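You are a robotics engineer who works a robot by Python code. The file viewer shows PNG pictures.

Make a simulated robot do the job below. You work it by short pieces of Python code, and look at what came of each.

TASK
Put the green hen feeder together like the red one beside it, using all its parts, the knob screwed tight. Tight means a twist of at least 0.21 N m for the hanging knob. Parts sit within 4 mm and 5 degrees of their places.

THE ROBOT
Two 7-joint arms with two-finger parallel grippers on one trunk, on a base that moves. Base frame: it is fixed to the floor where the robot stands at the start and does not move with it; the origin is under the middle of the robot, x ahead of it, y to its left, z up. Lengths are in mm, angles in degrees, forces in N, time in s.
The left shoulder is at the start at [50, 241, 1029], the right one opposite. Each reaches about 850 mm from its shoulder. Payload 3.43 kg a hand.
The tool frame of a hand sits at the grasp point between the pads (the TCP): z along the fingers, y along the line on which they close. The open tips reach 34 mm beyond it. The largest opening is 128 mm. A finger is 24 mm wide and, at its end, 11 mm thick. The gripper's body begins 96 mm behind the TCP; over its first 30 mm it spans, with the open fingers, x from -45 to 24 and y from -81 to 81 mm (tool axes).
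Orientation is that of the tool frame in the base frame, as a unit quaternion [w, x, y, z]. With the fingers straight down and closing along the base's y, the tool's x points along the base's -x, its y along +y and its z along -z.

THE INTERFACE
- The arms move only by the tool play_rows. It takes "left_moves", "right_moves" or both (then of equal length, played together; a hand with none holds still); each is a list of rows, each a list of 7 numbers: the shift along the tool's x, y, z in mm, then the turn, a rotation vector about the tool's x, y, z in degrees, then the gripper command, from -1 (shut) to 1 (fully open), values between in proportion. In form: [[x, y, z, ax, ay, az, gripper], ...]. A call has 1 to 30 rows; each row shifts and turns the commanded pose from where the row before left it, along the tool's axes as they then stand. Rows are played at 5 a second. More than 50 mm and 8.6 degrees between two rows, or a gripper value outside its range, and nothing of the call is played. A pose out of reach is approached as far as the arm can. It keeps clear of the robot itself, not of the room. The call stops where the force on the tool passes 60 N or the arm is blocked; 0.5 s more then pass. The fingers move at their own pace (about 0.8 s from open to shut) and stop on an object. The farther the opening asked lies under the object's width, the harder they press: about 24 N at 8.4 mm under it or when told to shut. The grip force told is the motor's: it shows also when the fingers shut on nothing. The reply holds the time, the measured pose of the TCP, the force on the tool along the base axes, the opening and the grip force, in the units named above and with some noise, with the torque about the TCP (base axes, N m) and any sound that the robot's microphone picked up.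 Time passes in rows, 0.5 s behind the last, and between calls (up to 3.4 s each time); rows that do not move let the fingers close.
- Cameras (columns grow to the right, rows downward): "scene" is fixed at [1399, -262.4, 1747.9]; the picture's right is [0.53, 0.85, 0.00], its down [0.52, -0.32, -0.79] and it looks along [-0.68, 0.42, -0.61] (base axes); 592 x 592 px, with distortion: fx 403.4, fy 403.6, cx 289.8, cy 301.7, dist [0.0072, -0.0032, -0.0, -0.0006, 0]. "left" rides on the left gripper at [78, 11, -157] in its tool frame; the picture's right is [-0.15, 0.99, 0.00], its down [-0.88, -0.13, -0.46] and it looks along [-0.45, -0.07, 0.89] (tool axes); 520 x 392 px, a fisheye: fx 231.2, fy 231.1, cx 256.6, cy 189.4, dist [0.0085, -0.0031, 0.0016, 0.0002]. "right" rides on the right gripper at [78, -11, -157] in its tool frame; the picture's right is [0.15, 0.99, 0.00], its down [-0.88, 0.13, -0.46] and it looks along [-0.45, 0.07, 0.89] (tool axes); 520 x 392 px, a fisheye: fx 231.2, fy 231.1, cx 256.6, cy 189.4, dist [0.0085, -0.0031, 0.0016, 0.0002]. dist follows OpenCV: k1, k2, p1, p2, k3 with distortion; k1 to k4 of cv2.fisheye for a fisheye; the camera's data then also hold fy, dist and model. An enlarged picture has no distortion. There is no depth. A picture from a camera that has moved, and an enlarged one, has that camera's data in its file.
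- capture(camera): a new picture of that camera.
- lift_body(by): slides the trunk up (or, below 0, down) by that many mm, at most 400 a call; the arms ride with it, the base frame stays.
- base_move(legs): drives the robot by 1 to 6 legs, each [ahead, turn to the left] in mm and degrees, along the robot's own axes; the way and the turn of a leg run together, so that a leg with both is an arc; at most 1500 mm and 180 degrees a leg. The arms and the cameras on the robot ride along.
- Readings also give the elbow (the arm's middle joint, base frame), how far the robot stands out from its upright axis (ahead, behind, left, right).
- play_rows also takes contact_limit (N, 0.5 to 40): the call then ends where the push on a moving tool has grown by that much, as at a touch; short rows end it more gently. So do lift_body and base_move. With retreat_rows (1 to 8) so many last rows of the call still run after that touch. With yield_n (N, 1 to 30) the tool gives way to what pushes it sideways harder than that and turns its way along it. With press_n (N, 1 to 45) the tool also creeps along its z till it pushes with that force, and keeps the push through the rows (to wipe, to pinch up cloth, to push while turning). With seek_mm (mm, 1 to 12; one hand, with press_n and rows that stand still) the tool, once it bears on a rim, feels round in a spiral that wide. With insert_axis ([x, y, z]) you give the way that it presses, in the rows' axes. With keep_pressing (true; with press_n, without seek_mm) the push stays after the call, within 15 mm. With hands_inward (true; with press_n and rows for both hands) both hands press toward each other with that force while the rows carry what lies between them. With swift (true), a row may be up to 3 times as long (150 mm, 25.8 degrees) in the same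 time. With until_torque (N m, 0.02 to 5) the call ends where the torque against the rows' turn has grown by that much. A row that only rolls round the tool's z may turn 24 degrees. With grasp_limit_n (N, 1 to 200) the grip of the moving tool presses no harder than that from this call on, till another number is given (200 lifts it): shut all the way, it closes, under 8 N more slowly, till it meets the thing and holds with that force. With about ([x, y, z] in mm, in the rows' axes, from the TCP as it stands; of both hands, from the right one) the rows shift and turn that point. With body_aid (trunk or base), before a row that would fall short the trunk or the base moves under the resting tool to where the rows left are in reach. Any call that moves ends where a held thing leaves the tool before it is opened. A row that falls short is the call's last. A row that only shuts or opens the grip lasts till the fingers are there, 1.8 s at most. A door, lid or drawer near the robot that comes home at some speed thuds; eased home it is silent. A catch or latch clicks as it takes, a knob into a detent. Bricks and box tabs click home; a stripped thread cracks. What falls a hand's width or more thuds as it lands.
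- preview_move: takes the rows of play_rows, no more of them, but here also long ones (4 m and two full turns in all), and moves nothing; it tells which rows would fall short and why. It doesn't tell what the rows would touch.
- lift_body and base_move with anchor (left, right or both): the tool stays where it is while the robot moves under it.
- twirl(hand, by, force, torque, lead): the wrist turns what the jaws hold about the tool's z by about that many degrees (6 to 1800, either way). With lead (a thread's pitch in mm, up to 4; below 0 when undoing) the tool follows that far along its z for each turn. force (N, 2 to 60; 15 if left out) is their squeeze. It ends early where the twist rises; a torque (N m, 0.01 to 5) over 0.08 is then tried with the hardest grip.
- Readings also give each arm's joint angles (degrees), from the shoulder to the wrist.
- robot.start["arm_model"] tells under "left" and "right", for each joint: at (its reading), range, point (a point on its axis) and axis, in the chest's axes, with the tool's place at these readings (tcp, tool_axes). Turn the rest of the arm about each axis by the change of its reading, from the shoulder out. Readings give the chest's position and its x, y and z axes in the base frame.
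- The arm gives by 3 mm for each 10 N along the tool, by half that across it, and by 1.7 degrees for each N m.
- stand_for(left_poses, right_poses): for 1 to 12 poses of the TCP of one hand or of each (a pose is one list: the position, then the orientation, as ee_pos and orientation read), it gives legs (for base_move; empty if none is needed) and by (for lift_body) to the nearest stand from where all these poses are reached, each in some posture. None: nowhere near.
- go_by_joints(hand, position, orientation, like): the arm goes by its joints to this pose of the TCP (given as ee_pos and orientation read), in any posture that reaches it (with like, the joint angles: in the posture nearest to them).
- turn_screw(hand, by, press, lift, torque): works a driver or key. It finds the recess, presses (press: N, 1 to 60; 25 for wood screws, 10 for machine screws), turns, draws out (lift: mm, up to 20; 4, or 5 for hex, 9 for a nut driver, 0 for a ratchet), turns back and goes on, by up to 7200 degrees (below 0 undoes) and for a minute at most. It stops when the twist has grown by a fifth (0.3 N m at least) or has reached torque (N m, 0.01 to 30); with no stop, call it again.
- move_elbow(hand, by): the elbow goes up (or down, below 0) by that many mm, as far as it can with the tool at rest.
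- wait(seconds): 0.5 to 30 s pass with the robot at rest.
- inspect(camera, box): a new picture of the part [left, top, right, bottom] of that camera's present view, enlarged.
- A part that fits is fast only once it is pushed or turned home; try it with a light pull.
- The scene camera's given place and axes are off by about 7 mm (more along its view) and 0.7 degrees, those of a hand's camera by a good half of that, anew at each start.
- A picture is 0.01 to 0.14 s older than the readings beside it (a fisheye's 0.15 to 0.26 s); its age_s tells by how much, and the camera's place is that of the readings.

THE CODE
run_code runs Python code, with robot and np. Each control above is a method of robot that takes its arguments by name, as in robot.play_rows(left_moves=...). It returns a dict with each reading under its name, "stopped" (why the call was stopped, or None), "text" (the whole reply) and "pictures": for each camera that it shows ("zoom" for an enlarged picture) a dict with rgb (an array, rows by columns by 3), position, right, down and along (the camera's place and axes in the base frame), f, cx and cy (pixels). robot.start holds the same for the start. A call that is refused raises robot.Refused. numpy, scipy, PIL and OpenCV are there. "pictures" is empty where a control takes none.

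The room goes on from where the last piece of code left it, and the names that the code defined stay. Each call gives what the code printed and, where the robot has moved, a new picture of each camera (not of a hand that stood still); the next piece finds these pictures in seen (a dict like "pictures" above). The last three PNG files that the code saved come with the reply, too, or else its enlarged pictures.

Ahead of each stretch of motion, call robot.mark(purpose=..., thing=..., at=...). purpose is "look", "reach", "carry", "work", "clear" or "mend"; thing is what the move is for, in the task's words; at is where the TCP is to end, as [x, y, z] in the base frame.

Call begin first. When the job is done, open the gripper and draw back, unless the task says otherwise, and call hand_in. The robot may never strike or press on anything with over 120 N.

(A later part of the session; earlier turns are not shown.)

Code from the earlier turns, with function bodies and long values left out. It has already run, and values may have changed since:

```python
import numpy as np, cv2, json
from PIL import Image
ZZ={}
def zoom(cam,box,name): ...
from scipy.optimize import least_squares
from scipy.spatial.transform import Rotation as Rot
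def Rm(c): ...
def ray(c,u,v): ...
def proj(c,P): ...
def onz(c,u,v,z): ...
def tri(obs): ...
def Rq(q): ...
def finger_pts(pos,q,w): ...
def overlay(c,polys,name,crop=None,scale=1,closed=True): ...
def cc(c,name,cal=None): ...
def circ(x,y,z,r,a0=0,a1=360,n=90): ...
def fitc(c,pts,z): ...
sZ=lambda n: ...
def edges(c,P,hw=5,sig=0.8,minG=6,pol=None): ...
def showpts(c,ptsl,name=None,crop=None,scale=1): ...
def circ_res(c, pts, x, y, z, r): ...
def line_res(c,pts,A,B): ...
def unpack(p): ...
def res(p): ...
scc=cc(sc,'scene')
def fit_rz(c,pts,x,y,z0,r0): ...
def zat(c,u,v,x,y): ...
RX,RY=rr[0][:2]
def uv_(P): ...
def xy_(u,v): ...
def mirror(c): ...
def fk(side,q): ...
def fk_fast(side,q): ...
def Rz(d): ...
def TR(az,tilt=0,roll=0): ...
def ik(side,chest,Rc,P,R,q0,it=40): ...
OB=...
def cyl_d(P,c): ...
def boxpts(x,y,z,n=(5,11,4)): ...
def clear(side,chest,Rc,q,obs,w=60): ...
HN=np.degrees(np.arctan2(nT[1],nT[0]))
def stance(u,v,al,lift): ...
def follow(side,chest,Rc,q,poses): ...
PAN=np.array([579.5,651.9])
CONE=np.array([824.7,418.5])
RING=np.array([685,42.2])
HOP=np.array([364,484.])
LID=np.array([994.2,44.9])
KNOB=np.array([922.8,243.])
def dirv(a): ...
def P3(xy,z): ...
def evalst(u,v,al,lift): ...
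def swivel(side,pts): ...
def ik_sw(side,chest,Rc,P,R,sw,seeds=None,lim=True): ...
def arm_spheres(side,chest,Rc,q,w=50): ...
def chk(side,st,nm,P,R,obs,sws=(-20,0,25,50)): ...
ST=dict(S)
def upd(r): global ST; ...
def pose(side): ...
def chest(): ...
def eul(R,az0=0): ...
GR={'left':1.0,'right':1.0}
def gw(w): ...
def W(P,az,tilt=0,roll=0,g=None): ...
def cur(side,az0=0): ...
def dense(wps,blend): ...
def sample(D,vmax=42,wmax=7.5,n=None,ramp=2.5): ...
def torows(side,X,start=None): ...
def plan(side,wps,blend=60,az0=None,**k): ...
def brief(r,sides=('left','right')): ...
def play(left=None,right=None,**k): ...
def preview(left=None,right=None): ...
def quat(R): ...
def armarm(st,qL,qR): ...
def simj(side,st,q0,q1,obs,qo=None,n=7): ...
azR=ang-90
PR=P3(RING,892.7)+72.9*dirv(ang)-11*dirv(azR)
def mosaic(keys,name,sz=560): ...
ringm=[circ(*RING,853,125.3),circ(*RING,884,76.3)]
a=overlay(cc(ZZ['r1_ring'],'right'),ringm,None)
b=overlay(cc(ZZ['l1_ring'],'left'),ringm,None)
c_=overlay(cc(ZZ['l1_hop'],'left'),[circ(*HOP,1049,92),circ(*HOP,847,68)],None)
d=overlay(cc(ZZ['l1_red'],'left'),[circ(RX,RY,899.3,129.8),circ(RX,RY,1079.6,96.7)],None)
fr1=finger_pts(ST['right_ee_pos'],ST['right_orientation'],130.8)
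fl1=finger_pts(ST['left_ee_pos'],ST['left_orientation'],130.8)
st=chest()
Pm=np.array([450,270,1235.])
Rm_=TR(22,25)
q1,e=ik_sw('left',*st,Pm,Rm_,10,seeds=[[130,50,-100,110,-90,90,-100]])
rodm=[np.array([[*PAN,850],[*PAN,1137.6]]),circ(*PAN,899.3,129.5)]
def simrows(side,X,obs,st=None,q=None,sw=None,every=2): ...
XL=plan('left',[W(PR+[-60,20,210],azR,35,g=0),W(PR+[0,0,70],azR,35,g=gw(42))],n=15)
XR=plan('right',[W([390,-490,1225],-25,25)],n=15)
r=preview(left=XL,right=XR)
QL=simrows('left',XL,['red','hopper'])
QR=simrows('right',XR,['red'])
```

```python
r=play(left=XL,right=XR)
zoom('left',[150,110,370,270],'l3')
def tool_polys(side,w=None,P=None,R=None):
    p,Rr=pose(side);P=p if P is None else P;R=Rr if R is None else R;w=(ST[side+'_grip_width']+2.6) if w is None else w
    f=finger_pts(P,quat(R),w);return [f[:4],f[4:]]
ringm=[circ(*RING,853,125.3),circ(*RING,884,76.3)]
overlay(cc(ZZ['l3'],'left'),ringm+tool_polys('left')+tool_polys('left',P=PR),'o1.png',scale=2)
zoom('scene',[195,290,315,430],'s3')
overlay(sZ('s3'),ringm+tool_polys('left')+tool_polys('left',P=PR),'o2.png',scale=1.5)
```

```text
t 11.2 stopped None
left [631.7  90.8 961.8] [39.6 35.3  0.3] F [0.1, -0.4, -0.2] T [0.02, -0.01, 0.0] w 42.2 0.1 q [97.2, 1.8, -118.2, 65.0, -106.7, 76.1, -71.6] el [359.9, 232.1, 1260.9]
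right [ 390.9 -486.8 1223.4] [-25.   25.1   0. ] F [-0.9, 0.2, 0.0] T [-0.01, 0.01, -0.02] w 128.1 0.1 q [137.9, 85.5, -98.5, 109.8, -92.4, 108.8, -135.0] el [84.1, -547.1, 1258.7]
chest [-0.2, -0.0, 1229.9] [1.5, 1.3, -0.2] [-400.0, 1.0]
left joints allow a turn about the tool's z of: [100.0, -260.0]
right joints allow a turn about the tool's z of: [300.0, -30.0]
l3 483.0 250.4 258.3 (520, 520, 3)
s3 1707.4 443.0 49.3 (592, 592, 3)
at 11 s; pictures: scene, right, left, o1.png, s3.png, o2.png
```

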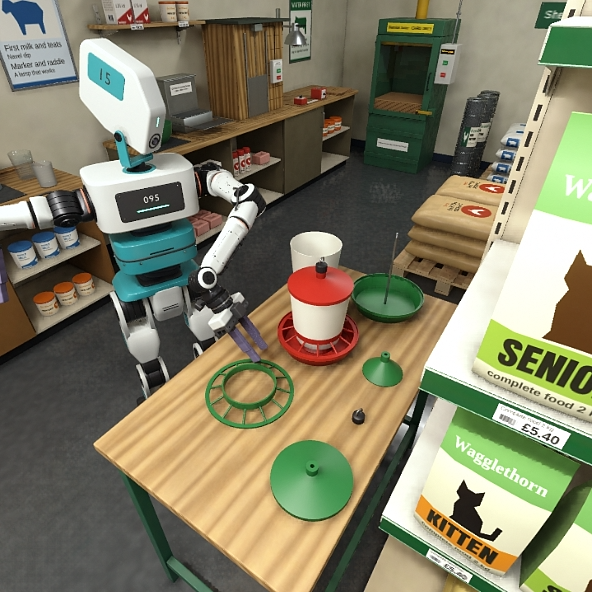

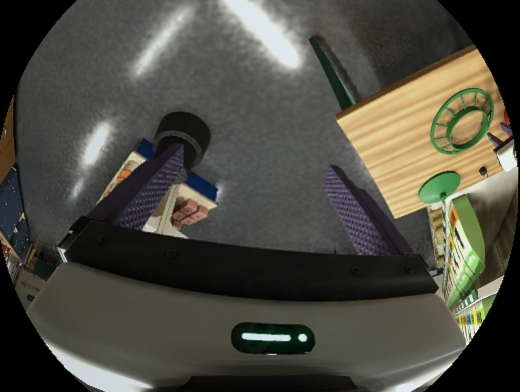

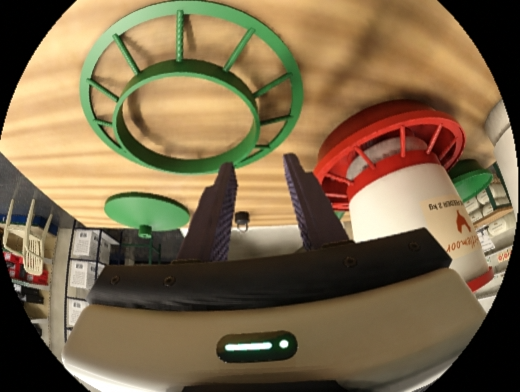

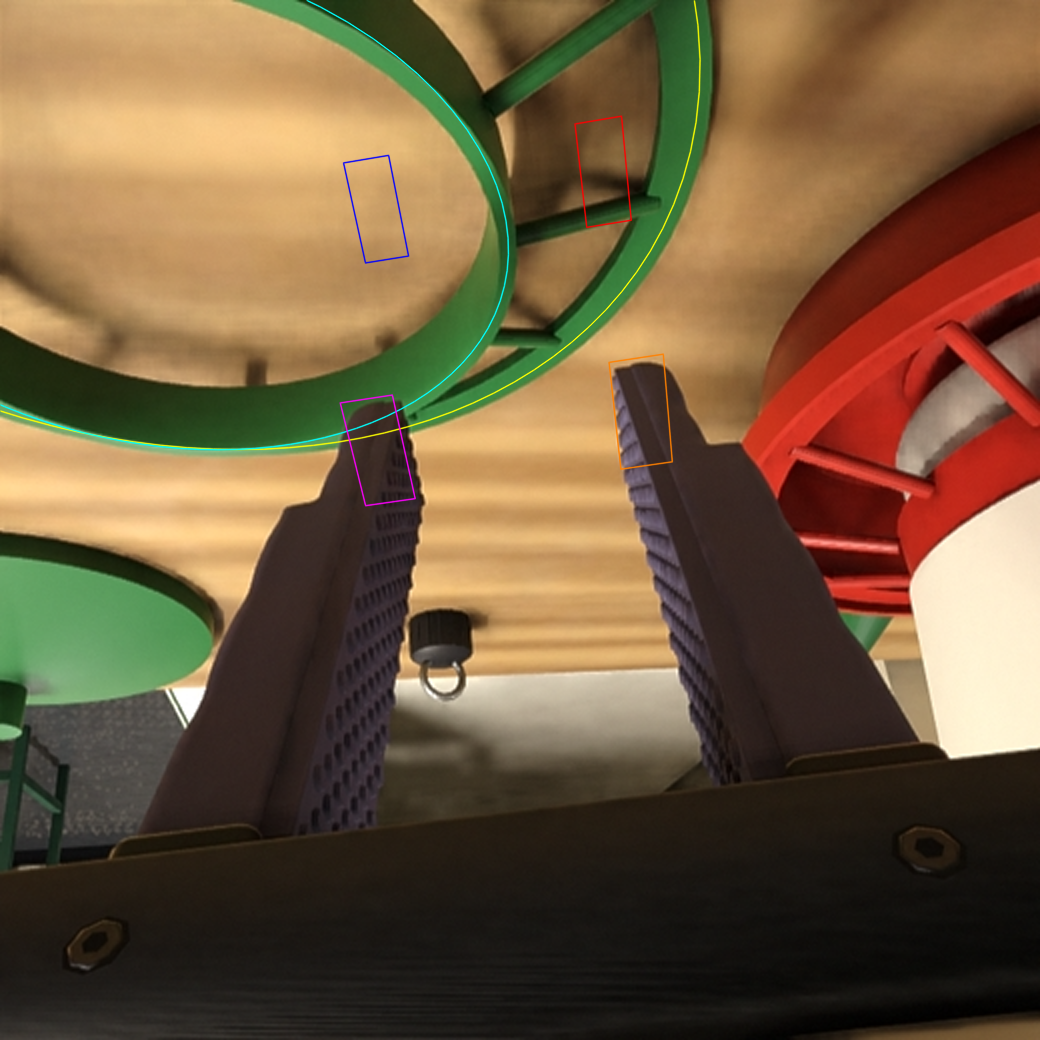

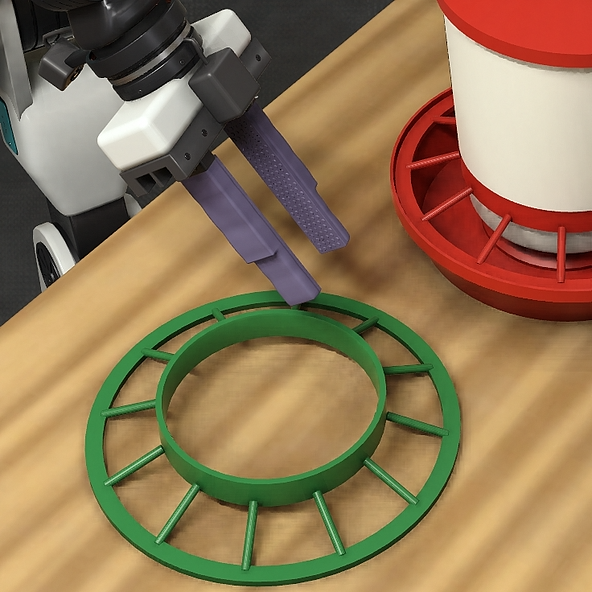

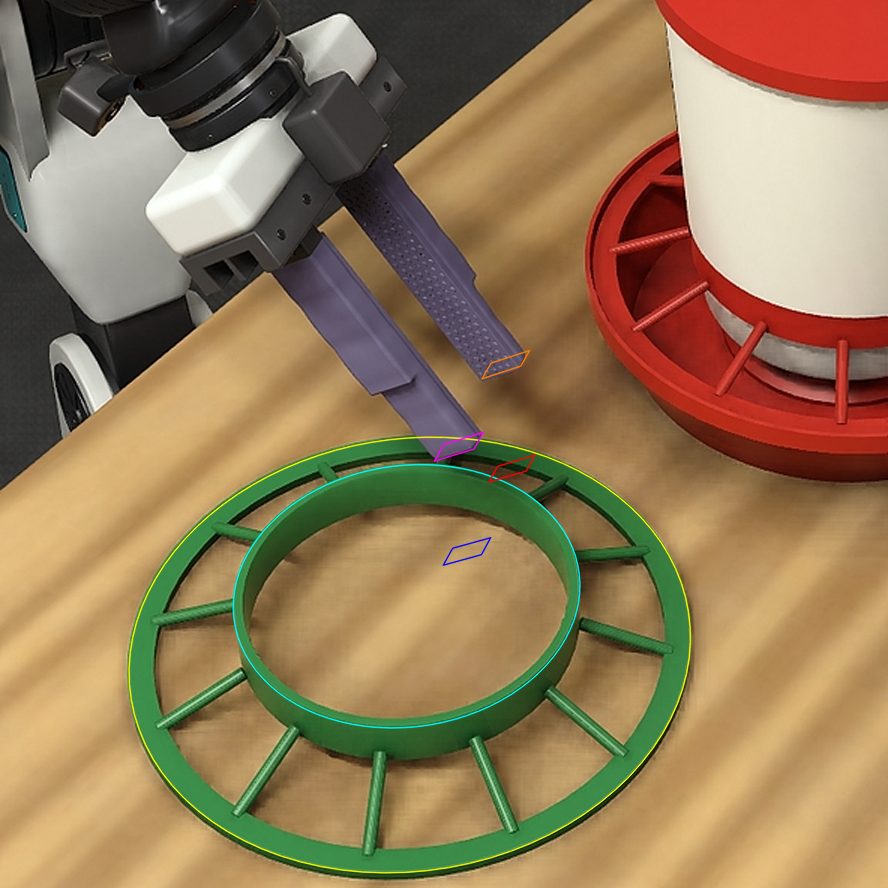

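```python
zoom('left',[228,205,258,235],'l3_knob');zoom('left',[100,180,200,250],'l3_lid');zoom('left',[300,90,480,230],'l3_red')
EST={}
def avgpose(a,b,w): return a[0]+(b[0]-a[0])*w, Rot.from_rotvec(Rot.from_matrix(b[1]@a[1].T).as_rotvec()*w).as_matrix()@a[1]
def mpose(side): return np.array(ST[side+'_ee_pos'],float),Rq(ST[side+'_orientation'])
def pose(side): return EST.get(side) or mpose(side)
EST['left']=avgpose((XL[-1,:3],TR(*XL[-1,3:6])),mpose('left'),0.6)
def play(left=None,right=None,w=0.4,**k):
    a={}
    if left is not None: a['left_moves']=torows('left',left)
    if right is not None: a['right_moves']=torows('right',right)
    r=upd(robot.play_rows(**a,**k))
    for s,X in (('left',left),('right',right)):
        if X is None: continue
        GR[s]=X[-1][6];pred=(X[-1][:3].copy(),TR(*X[-1][3:6]));m=mpose(s)
        EST[s]=avgpose(pred,m,w) if (r['stopped'] is None and np.linalg.norm(pred[0]-m[0])<3.5 and 'press_n' not in k) else m
    brief(r,[s for s,x in (('left',left),('right',right)) if x is not None]);return r
def brief(r,sides=('left','right')):
    print('t',r['t'],'stopped',r['stopped'])
    for s in sides:
        P,R=mpose(s);print(s,P,eul(R).round(1),'F',ST[s+'_contact_force'],'T',ST[s+'_torque'],'w',ST[s+'_grip_width'],ST[s+'_finger_force'],'q',ST[s+'_joint angles'],'el',ST[s+'_elbow'])
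    print('chest',ST['chest position'],ST['robot x, y, heading'],ST['trunk travel left (down, up)'])
    known=('t:','left_','right_','trunk tr','robot x','stands','chest')
    print('\n'.join(l for l in r['text'].split('\n') if not l.startswith(known)))
def hold(X,g,n=1):
    x=X[-1].copy();x[6]=g;return np.vstack([X]+[x]*n)
X=hold(plan('left',[W(PR+[0,0,0.5],azR,35,g=gw(36))],vmax=25),gw(36))
X=hold(X,-1)
r=play(left=X)
zoom('left',[130,90,350,250],'l4')
overlay(cc(ZZ['l4'],'left'),ringm+tool_polys('left'),'o1.png',scale=1.5)
zoom('scene',[195,320,305,430],'s4')
overlay(sZ('s4'),ringm+tool_polys('left'),'o2.png',scale=1.5)
mosaic(['l3_knob','l3_lid'],'o3.png',520)
```

```text
l3_knob 1939.8 376.3 -0.7 (520, 520, 3)
l3_lid 905.7 745.9 137.2 (520, 520, 3)
l3_red 371.7 -71.2 342.4 (520, 520, 3)
t 13.4 stopped None
left [630.6  95.  892.9] [39.  35.1 -0.4] F [1.2, -0.1, -1.2] T [0.04, 0.01, -0.01] w 5.7 23.6 q [89.7, -0.3, -121.4, 59.9, -110.3, 71.5, -69.8] el [361.5, 222.4, 1213.8]
chest [-0.2, -0.0, 1229.9] [1.5, 1.3, -0.2] [-400.0, 1.0]
left joints allow a turn about the tool's z of: [100.0, -260.0]
l4 467.9 306.1 310.1 (520, 520, 3)
s4 2171.8 510.0 -98.1 (592, 592, 3)
at 13 s; pictures: scene, left, s4.png, o2.png, o3.png
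```

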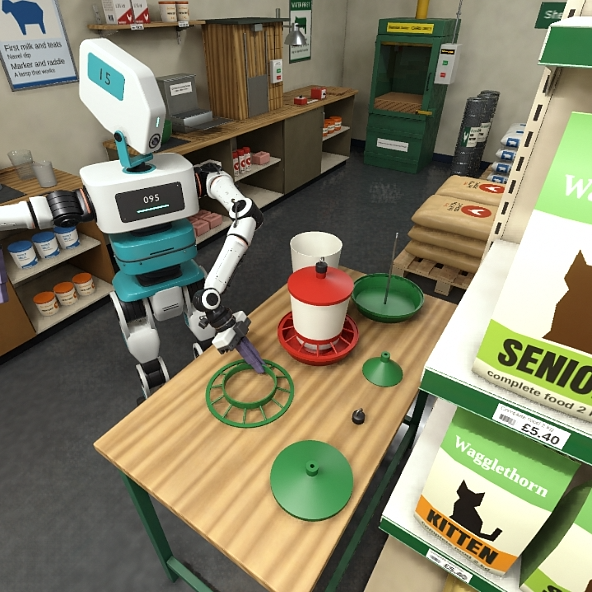

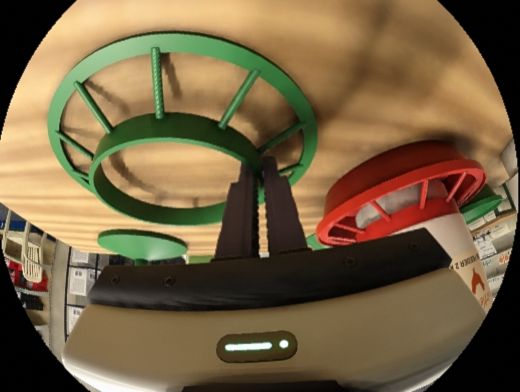

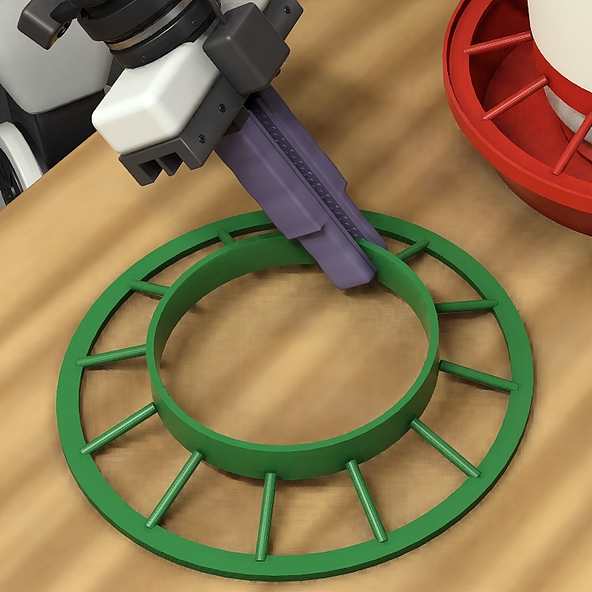

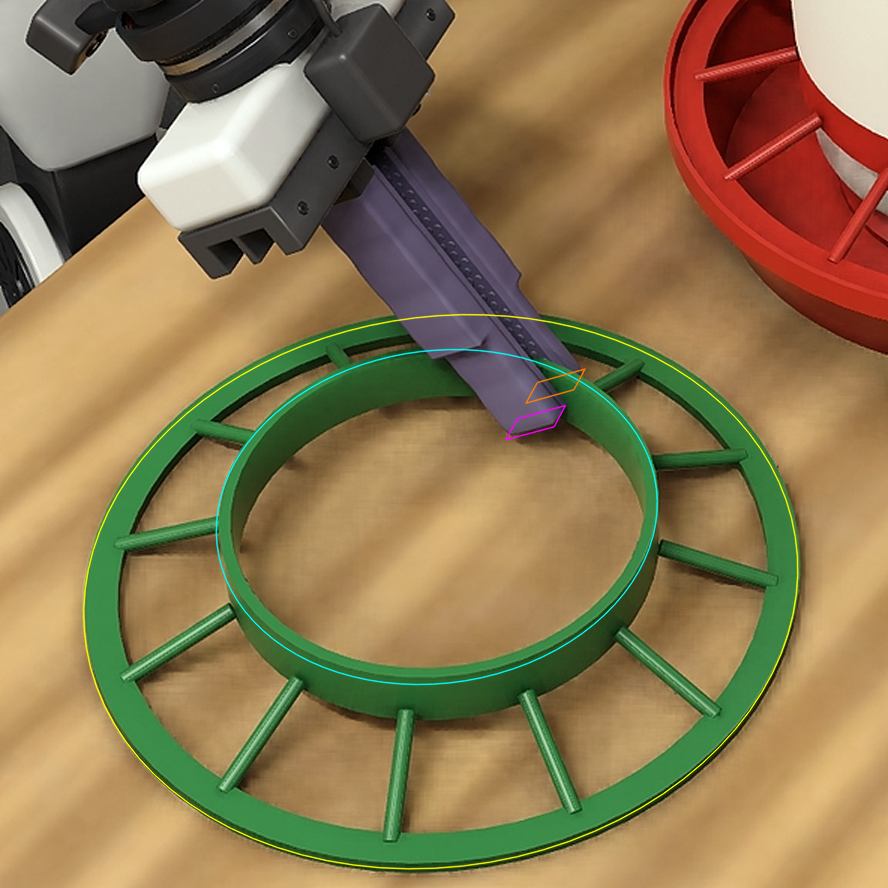

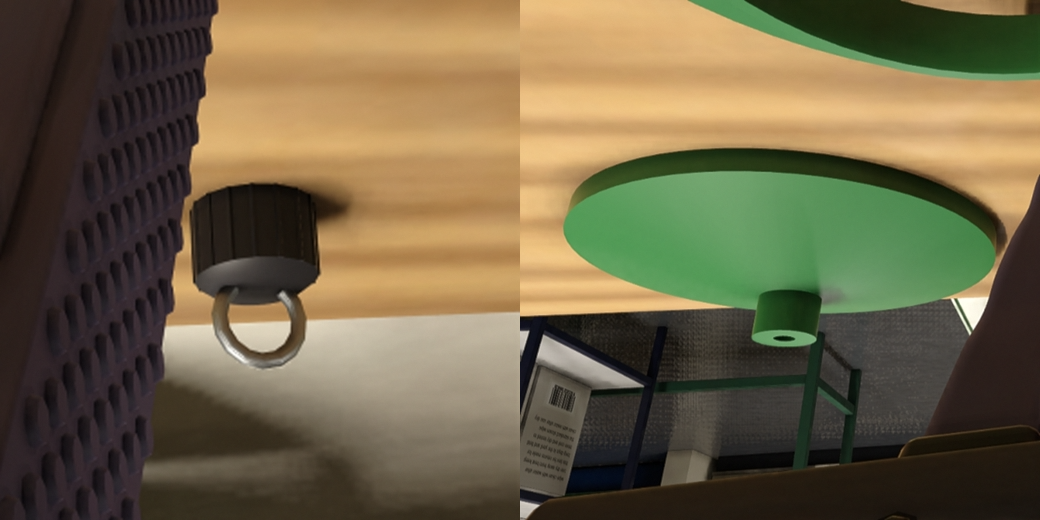

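```python
print('counter behind',[onz(scc,u,v,0).round() for u,v in [(2,361),(118,289),(280,200)]])
stL=stance(-190,735,-18,200);hL=HN-18;print(stL[0],hL)
azP=HN-25
Pput=P3(PAN,938.5)+72.9*dirv(azP+90)-11*dirv(azP)
Pc=stL[1].T@(Pput-stL[0]*[1,1,0]);Pc[2]=1255;print(Pc)
robot.mark(purpose='carry',thing='green grille ring',at=Pput.round().tolist())
p0=cur('left',azR)
XL=plan('left',[W(p0[:3]+[-10,-10,110],azR,35),W([520,110,1255],25,35),W(Pc,azP-hL,35)],blend=[70,130],vmax=38)
print(len(XL));preview(left=XL)
QL=simrows('left',XL,['red','hopper'])
def ringpts(x):
    c=x[:3]+11*dirv(x[3])-72.9*dirv(x[3]+90);return circ(c[0],c[1],c[2]-46,126,n=60)
print([round(min(cyl_d(ringpts(x),c).min() for c in OB['red']+OB['hopper'])) for x in XL])
```

```text
counter behind [array([-988., -828.,    0.]), array([-1397.,   -59.,     0.]), array([-2200.,  1830.,     0.])]
[ 152.01026504  221.40406848 1229.7       ] 6.334874295632808
[ 470.34635502  454.39557943 1255.        ]
21
every row is in reach
1 [628.  90. 922.] e0 [  93    1 -120   63 -109   74  -70] sw28 {'red': (102, 'body'), 'hopper': (180, 'upper'), 'shelf': (493, 'body')}
3 [617.  86. 996.] e0 [ 101    3 -116   71 -105   79  -71] sw27 {'red': (108, 'body'), 'hopper': (204, 'upper'), 'shelf': (506, 'body')}
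5 [ 595.   90. 1066.] e0 [ 110    8 -113   80 -101   84  -73] sw27 {'red': (126, 'body'), 'hopper': (225, 'upper'), 'shelf': (527, 'body')}
7 [ 568.   97. 1135.] e0 [ 118   13 -108   88  -97   88  -77] sw27 {'red': (171, 'body'), 'hopper': (241, 'upper'), 'shelf': (550, 'body')}
9 [ 540.  117. 1200.] e0 [ 125   20 -104   94  -92   91  -84] sw25 {'red': (220, 'body'), 'hopper': (252, 'upper'), 'shelf': (569, 'body')}
11 [ 516.  170. 1244.] e0 [ 130   33 -101  102  -90   92  -95] sw20 {'red': (234, 'body'), 'hopper': (250, 'upper'), 'shelf': (569, 'body')}
13 [ 501.  242. 1255.] e0 [ 133   48 -100  109  -90   91 -110] sw10 {'red': (230, 'body'), 'hopper': (238, 'upper'), 'shelf': (550, 'body')}
15 [ 490.  315. 1255.] e0 [ 134   63 -100  110  -89   89 -128] sw-2 {'red': (227, 'body'), 'hopper': (225, 'upper'), 'shelf': (520, 'body')}
17 [ 480.  388. 1255.] e0 [ 134   74  -99  107  -87   89 -148] sw-13 {'red': (234, 'body'), 'hopper': (217, 'upper'), 'shelf': (489, 'body')}
19 [ 471.  447. 1255.] e0 [ 135   80  -98  100  -85   90 -166] sw-20 {'red': (248, 'body'), 'hopper': (214, 'upper'), 'shelf': (464, 'body')}
20 [ 470.  454. 1255.] e0 [ 135   81  -98   99  -84   90 -168] sw-21 {'red': (251, 'body'), 'hopper': (214, 'upper'), 'shelf': (461, 'body')}
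[35, 37, 41, 63, 70, 67, 64, 61, 61, 71, 85, 90, 69, 51, 40, 39, 39, 39, 39, 39, 40]
at 13 s; pictures: scene
```

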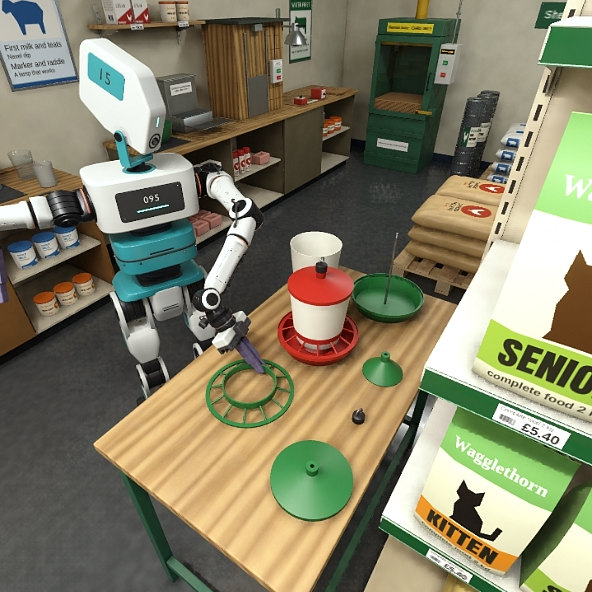

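```python
azP=HN-2
Pput=P3(PAN,938.5)+72.9*dirv(azP+90)-11*dirv(azP)
Pc=stL[1].T@(Pput-stL[0]*[1,1,0]);Pc[2]=1262;print(Pc)
XL=plan('left',[W(p0[:3]+[-12,-12,110],azR,35),W([500,110,1262],30,35),W(Pc,azP-hL,35)],blend=[70,130],vmax=38)
print(len(XL));preview(left=XL)
QL=simrows('left',XL,['red','hopper'],every=4)
print([round(min(cyl_d(ringpts(x),c).min() for c in OB['red']+OB['hopper'])) for x in XL])
Xd=np.linspace(W([*Pput[:2],1262],azP,35,g=-1),W(Pput,azP,35,g=-1),10)
Q2=simrows('left',Xd,['red','hopper','rod'],st=stL,q=QL[-1],every=3)
azC=HN-70+180;RC=TR(azC,-42);PC=P3(CONE,910)-22*RC[:,2]
Xc=sample(dense([Xd[-1],W(Pput+[-10,0,90],azP,35),W(Pput+[90,-20,230],azP+40,10),W(PC-RC[:,2]*90+[0,0,30],azC,-42),W(PC,azC,-42)],80))
Q3=simrows('left',Xc,['red','hopper','rod'],st=stL,q=Q2[-1],every=2)
```

```text
[ 441.71224566  447.74236891 1262.        ]
21
every row is in reach
3 [614.  85. 997.] e0 [ 102    3 -116   71 -105   80  -71] sw27 {'red': (111, 'body'), 'hopper': (205, 'upper'), 'shelf': (508, 'body')}
7 [ 558.   96. 1135.] e0 [ 118   13 -108   88  -96   90  -74] sw27 {'red': (179, 'body'), 'hopper': (243, 'upper'), 'shelf': (559, 'body')}
11 [ 497.  162. 1247.] e0 [ 131   29 -101  102  -88   98  -85] sw22 {'red': (260, 'body'), 'hopper': (256, 'upper'), 'shelf': (589, 'body')}
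15 [ 466.  307. 1262.] e0 [ 136   57 -101  113  -90   98 -107] sw4 {'red': (245, 'body'), 'hopper': (236, 'upper'), 'shelf': (558, 'body')}
19 [ 443.  440. 1262.] e0 [ 140   79 -100  110  -93   99 -136] sw-18 {'red': (248, 'body'), 'hopper': (220, 'upper'), 'shelf': (522, 'body')}
20 [ 442.  448. 1262.] e0 [ 140   80 -100  110  -93   99 -138] sw-19 {'red': (250, 'body'), 'hopper': (219, 'upper'), 'shelf': (521, 'body')}
[35, 37, 42, 64, 71, 67, 63, 61, 61, 73, 88, 96, 77, 60, 48, 46, 46, 46, 46, 46, 47]
2 [ 542.  715. 1190.] e0 [ 135   87 -105  118  -99   91 -135] sw-15 {'red': (256, 'body'), 'hopper': (135, 'upper'), 'rod': (143, 'body'), 'shelf': (322, 'body')}
5 [ 542.  715. 1082.] e0 [ 125   94 -114  126 -112   77 -131] sw-7 {'red': (211, 'body'), 'hopper': (126, 'cam'), 'rod': (55, 'body'), 'shelf': (322, 'body')}
8 [542. 715. 974.] e0 [ 115   94 -127  125 -128   60 -121] sw4 {'red': (206, 'body'), 'hopper': (64, 'cam'), 'rod': (38, 'body'), 'shelf': (322, 'body')}
9 [542. 715. 938.] e0 [ 111   92 -131  123 -134   54 -116] sw10 {'red': (200, 'body'), 'hopper': (57, 'body'), 'rod': (38, 'body'), 'shelf': (322, 'body')}
1 [539. 715. 972.] e0 [ 115   94 -127  125 -128   60 -121] sw5 {'red': (207, 'body'), 'hopper': (63, 'cam'), 'rod': (39, 'body'), 'shelf': (324, 'body')}
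3 [ 555.  711. 1052.] e0 [ 122   85 -118  121 -112   78 -118] sw0 {'red': (190, 'body'), 'hopper': (105, 'cam'), 'rod': (15, 'body'), 'shelf': (300, 'body')}
5 [ 585.  704. 1104.] e0 [ 125   70 -115  105  -97   88 -110] sw4 {'red': (195, 'body'), 'hopper': (135, 'upper'), 'rod': (48, 'body'), 'shelf': (250, 'body')}
7 [ 615.  693. 1136.] e0 [ 124   58 -113   88  -86   94 -104] sw7 {'red': (220, 'body'), 'hopper': (135, 'upper'), 'rod': (84, 'body'), 'shelf': (198, 'body')}
9 [ 643.  670. 1144.] e0 [ 120   48 -112   72  -77   97  -97] sw10 {'red': (233, 'cam'), 'hopper': (135, 'upper'), 'rod': (99, 'body'), 'shelf': (158, 'body')}
11 [ 668.  638. 1131.] e0 [ 115   42 -110   61  -70   97  -89] sw11 {'red': (224, 'cam'), 'hopper': (135, 'upper'), 'rod': (89, 'body'), 'shelf': (131, 'body')}
13 [ 691.  601. 1107.] e0 [ 110   40 -108   57  -63   92  -78] sw11 {'red': (197, 'body'), 'hopper': (133, 'upper'), 'rod': (60, 'body'), 'shelf': (115, 'body')}
15 [ 715.  563. 1083.] e0 [ 105   40 -106   58  -58   83  -66] sw10 {'red': (150, 'body'), 'hopper': (131, 'upper'), 'rod': (63, 'body'), 'shelf': (114, 'body')}
17 [ 739.  526. 1058.] e0 [ 101   42 -104   65  -56   69  -53] sw10 {'red': (104, 'body'), 'hopper': (128, 'upper'), 'rod': (84, 'fore'), 'shelf': (121, 'body')}
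19 [ 768.  482. 1019.] e0 [  96   42 -105   71  -58   49  -40] sw12 {'red': (51, 'body'), 'hopper': (121, 'upper'), 'rod': (40, 'fore'), 'shelf': (123, 'body')}
21 [802. 442. 955.] e0 [  88   35 -106   66  -60   36  -36] sw14 {'red': (34, 'body'), 'hopper': (101, 'upper'), 'rod': (12, 'fore'), 'shelf': (116, 'body')}
23 [814. 429. 926.] e0 [  84   30 -105   60  -59   35  -40] sw13 {'red': (33, 'body'), 'hopper': (85, 'upper'), 'rod': (16, 'fore'), 'shelf': (111, 'body')}
at 13 s; pictures: scene
```

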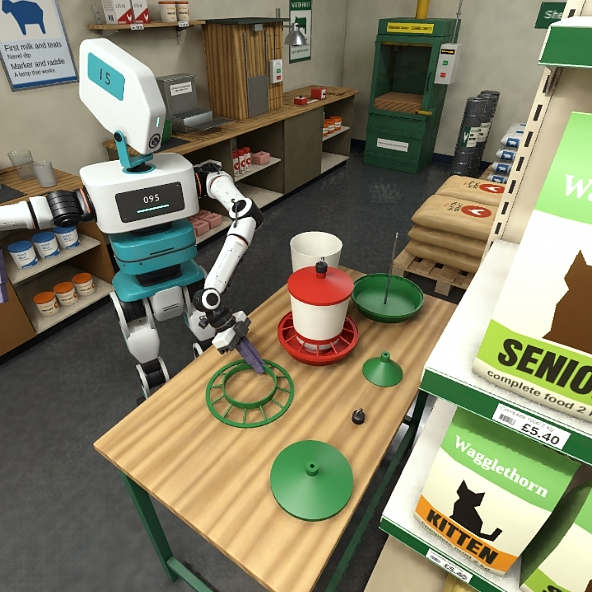

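```python
UL,VL,AL=-190,718,-19
stL=stance(UL,VL,AL,200);hL=HN+AL
Pc=stL[1].T@(Pput-stL[0]*[1,1,0]);Pc[2]=1262;print(Pc)
XL=plan('left',[W(p0[:3]+[-12,-12,110],azR,35),W([500,110,1262],30,35),W(Pc,azP-hL,35)],blend=[70,130],vmax=38)
robot.mark(purpose='carry',thing='green grille ring',at=Pput.round().tolist())
r=play(left=XL)
zoom('left',[40,20,330,240],'l5');zoom('scene',[240,130,400,290],'s5')
```

```text
[ 428.29613032  471.45693301 1262.        ]
t 18.3 stopped None
left [ 430.2  470.9 1263. ] [16.8 35.2  0.1] F [0.0, 0.2, -0.6] T [0.03, 0.01, 0.01] w 5.7 24.0 q [140.5, 82.6, -98.8, 108.9, -94.4, 100.7, -141.0] el [90.4, 546.2, 1273.0]
chest [-0.0, -0.9, 1227.8] [1.5, 1.3, -0.2] [-400.0, 1.0]
left joints allow a turn about the tool's z of: [30.0, -310.0]
l5 203.9 437.2 437.2 (520, 520, 3)
s5 1492.5 184.2 634.6 (592, 592, 3)
at 18 s; pictures: scene, left, l5.png, s5.png
```

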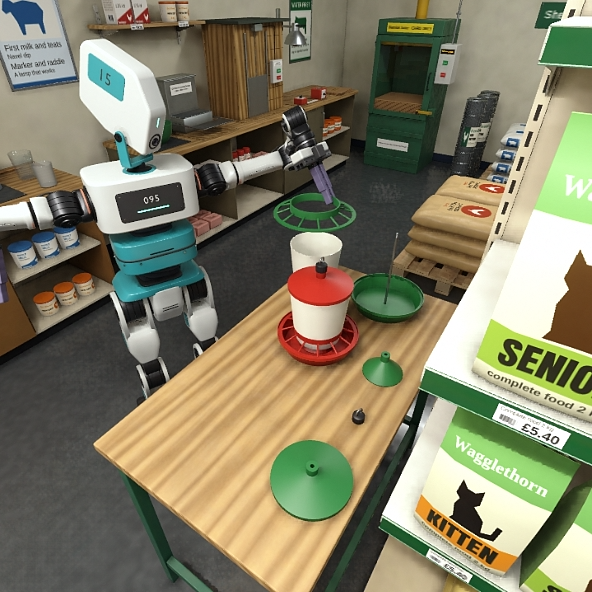

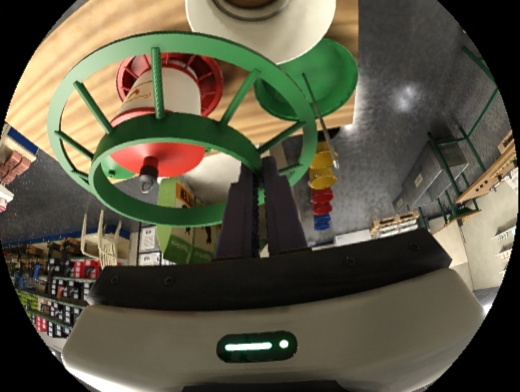

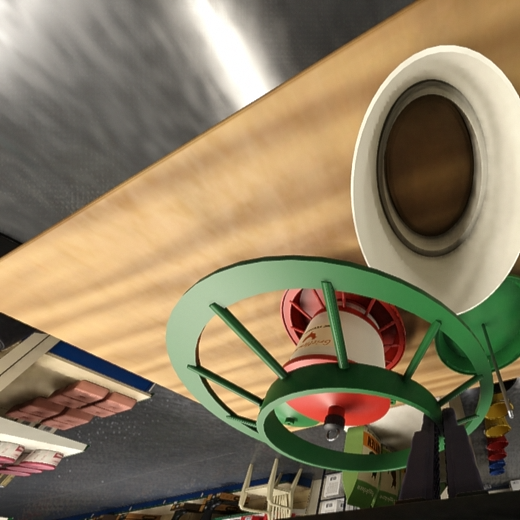

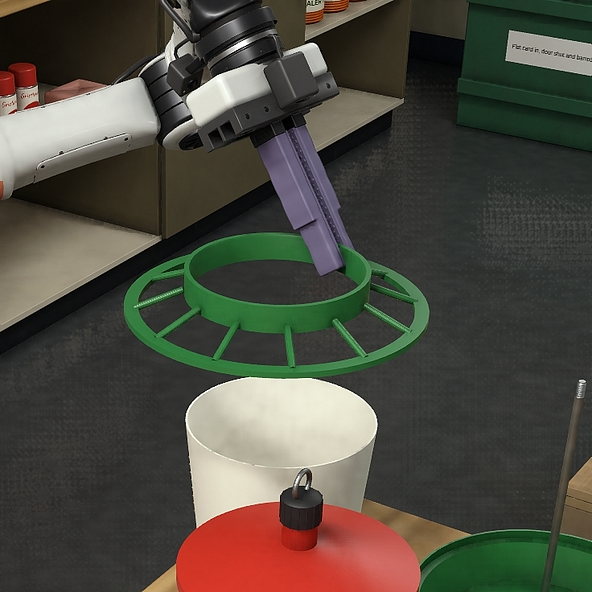

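```python
zoom('left',[270,50,370,180],'l5_rod');zoom('left',[170,0,350,110],'l5_hop')
def drive(legs,p=(0,0,0),n=12):
    x,y,h=p;out=[]
    for a,t in legs:
        for i in range(n):
            hm=np.radians(h+t/n/2);x+=a/n*np.cos(hm);y+=a/n*np.sin(hm);h+=t/n;out.append((x,y,h))
    return np.array(out)
mk=lambda p:[[70,p[0]],[p[1],0],[50,hL-p[0]]]
o=least_squares(lambda p:drive(mk(p))[-1,:2]-stL[0][:2],[60,150]);legs=np.round(mk(o.x),1).tolist();print(legs)
path=drive(legs);qL=np.array(ST['left_joint angles']);qR=np.array(ST['right_joint angles'])
for x,y,h in path[3::4]:
    st=(np.array([x,y,1229]),Rz(h));B=np.array([[70,175,0],[70,-175,0],[20,195,0],[20,-195,0]])@st[1].T+st[0]
    print(round(x),round(y),round(h),'thigh u',max(uv_(b)[0] for b in B),clear('left',*st,qL,['red','hopper','rod']),clear('right',*st,qR,['red']))
r=upd(robot.base_move(legs=legs));EST.clear();brief(r)
```

```text
l5_rod 724.6 15.2 549.4 (520, 520, 3)
l5_hop 478.7 248.5 620.8 (520, 520, 3)
[[70.0, 65.6], [156.2, 0.0], [50.0, -60.3]]
23 4 22 thigh u -320.0 {'red': (386, 'body'), 'hopper': (278, 'body'), 'rod': (397, 'body'), 'shelf': (632, 'body')} {'red': (495, 'body'), 'shelf': (676, 'body')}
42 17 44 thigh u -250.0 {'red': (546, 'body'), 'hopper': (350, 'body'), 'rod': (542, 'body'), 'shelf': (775, 'body')} {'red': (310, 'body'), 'shelf': (515, 'body')}
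56 36 66 thigh u -186.0 {'red': (617, 'upper'), 'hopper': (460, 'upper'), 'rod': (729, 'body'), 'shelf': (961, 'body')} {'red': (167, 'body'), 'shelf': (404, 'body')}
77 83 66 thigh u -147.0 {'red': (588, 'upper'), 'hopper': (421, 'upper'), 'rod': (705, 'body'), 'shelf': (922, 'body')} {'red': (143, 'body'), 'shelf': (365, 'body')}
99 131 66 thigh u -108.0 {'red': (563, 'upper'), 'hopper': (384, 'upper'), 'rod': (681, 'body'), 'shelf': (883, 'body')} {'red': (130, 'body'), 'shelf': (326, 'body')}
120 178 66 thigh u -69.0 {'red': (540, 'upper'), 'hopper': (350, 'upper'), 'rod': (661, 'body'), 'shelf': (844, 'body')} {'red': (130, 'body'), 'shelf': (286, 'body')}
130 192 46 thigh u -94.0 {'red': (474, 'upper'), 'hopper': (271, 'upper'), 'rod': (485, 'body'), 'shelf': (639, 'body')} {'red': (183, 'body'), 'shelf': (354, 'body')}
143 201 25 thigh u -133.0 {'red': (393, 'upper'), 'hopper': (192, 'upper'), 'rod': (313, 'body'), 'shelf': (464, 'body')} {'red': (293, 'body'), 'shelf': (460, 'body')}
159 206 5 thigh u -67.0 {'red': (302, 'upper'), 'hopper': (131, 'upper'), 'rod': (206, 'body'), 'shelf': (321, 'body')} {'red': (375, 'upper'), 'shelf': (605, 'body')}
t 25.5 stopped None
left [ 551.2  704.3 1261.5] [21.4 35.2  0. ] F [0.2, 0.2, -0.2] T [0.05, 0.04, 0.0] w 5.7 24.2 q [140.2, 82.7, -98.4, 108.9, -94.4, 100.7, -141.0] el [207.7, 752.4, 1272.2]
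right [ 586.6 -255.3 1224.3] [-20.3  25.1  -0. ] F [0.4, 0.5, 0.2] T [0.01, 0.02, -0.03] w 128.1 0.0 q [137.7, 85.4, -98.1, 109.4, -92.3, 109.0, -135.2] el [282.4, -338.2, 1259.4]
chest [158.9, 199.7, 1228.0] [157.2, 196.7, 4.2] [-399.0, 2.0]
at 25 s; pictures: scene, right, left, l5_rod.png, l5_hop.png
```

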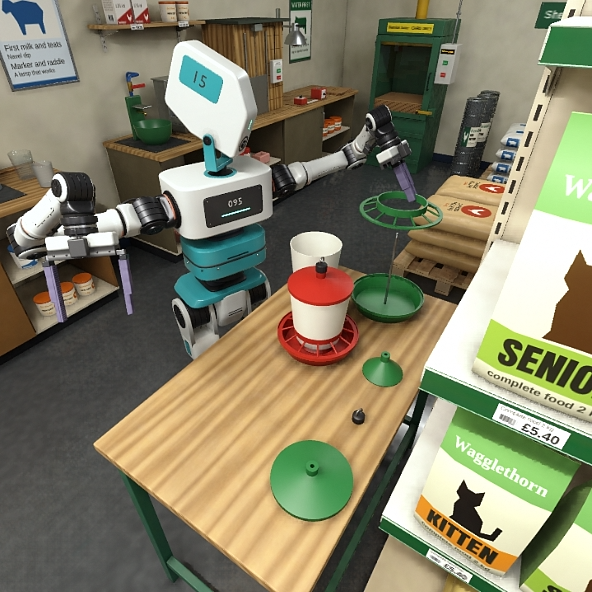

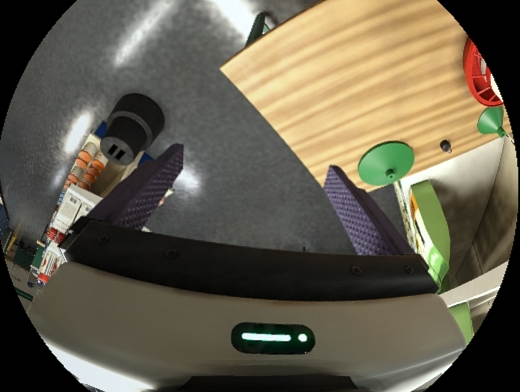

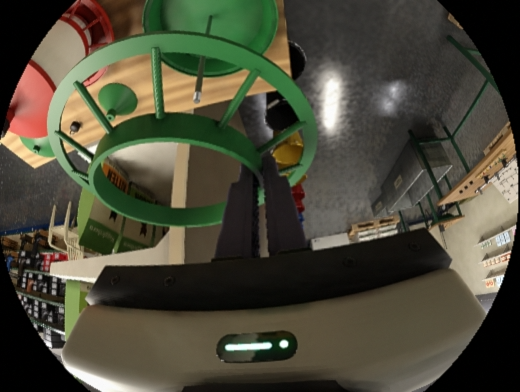

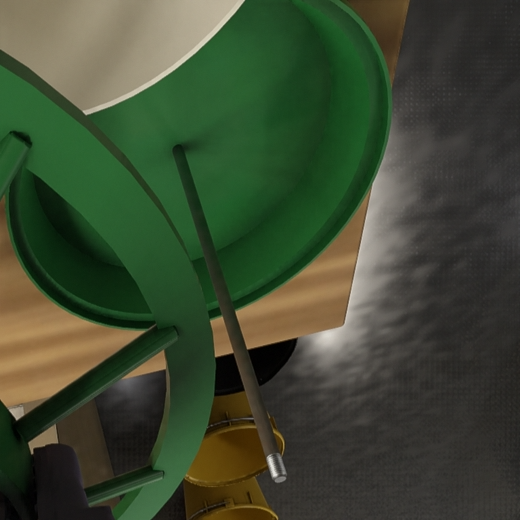

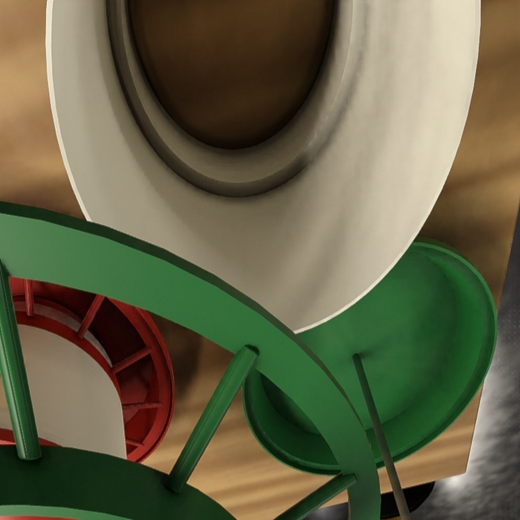

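```python
zoom('scene',[350,160,450,260],'s6');zoom('left',[150,0,270,120],'l6_rod');zoom('left',[80,100,280,235],'l6_col');zoom('left',[100,20,325,200],'l6_ring')
zoom('right',[350,130,420,200],'r6_lid');zoom('right',[430,130,462,162],'r6_knob');zoom('right',[465,95,515,145],'r6_cone')
P,R=pose('left');az=eul(R)[0];rc=P+11*dirv(az)-72.9*dirv(az+90);rc[2]=P[2]-46.2;print(rc)
def body(c,n,prof,a0=0,a1=360,k=90):
    Rb=Rot.from_rotvec(np.radians([n[0],n[1],0])).as_matrix()
    return [circ(0,0,z,r,a0,a1,k)@Rb.T+c for r,z in prof]
RINGP=[(125.3,6.3),(114.1,6.3),(76.3,37.2),(71.9,37.2)]
m=body(rc,(0,0),RINGP)
rodm=[np.array([[*PAN,850],[*PAN,1137.6]]),circ(*PAN,899.3,129.5)]
overlay(sZ('s6'),m+tool_polys('left'),'o1.png',scale=1.6)
mosaic([overlay(cc(ZZ['l6_rod'],'left'),rodm,None),overlay(cc(ZZ['l6_col'],'left'),m,None),overlay(cc(ZZ['l6_ring'],'left'),m,None),overlay(cc(ZZ['l5_rod'],'left'),rodm,None)],'o2.png',520)
mosaic([overlay(cc(ZZ['r6_lid'],'right'),[circ(*LID,858,96),circ(*LID,900.5,14)],None),overlay(cc(ZZ['r6_knob'],'right'),[circ(*KNOB,847,16.2),circ(*KNOB,867,16.2)],None),overlay(cc(ZZ['r6_cone'],'right'),[circ(*CONE,849,60.3),circ(*CONE,917.3,13)],None)],'o3.png',520)
```

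```text
s6 2387.8 -356.2 838.0 (592, 592, 3)
l6_rod 597.7 435.7 705.1 (520, 520, 3)
l6_col 461.8 470.5 321.2 (520, 520, 3)
l6_ring 368.3 381.6 456.5 (520, 520, 3)
r6_lid 1163.9 -497.4 412.6 (520, 520, 3)
r6_knob 1586.3 -1478.6 666.0 (520, 520, 3)
r6_cone 277.6 -75.5 595.2 (520, 520, 3)
[ 588.0396164   640.43880158 1215.3       ]
at 25 s; pictures: o1.png, o2.png, o3.png
```

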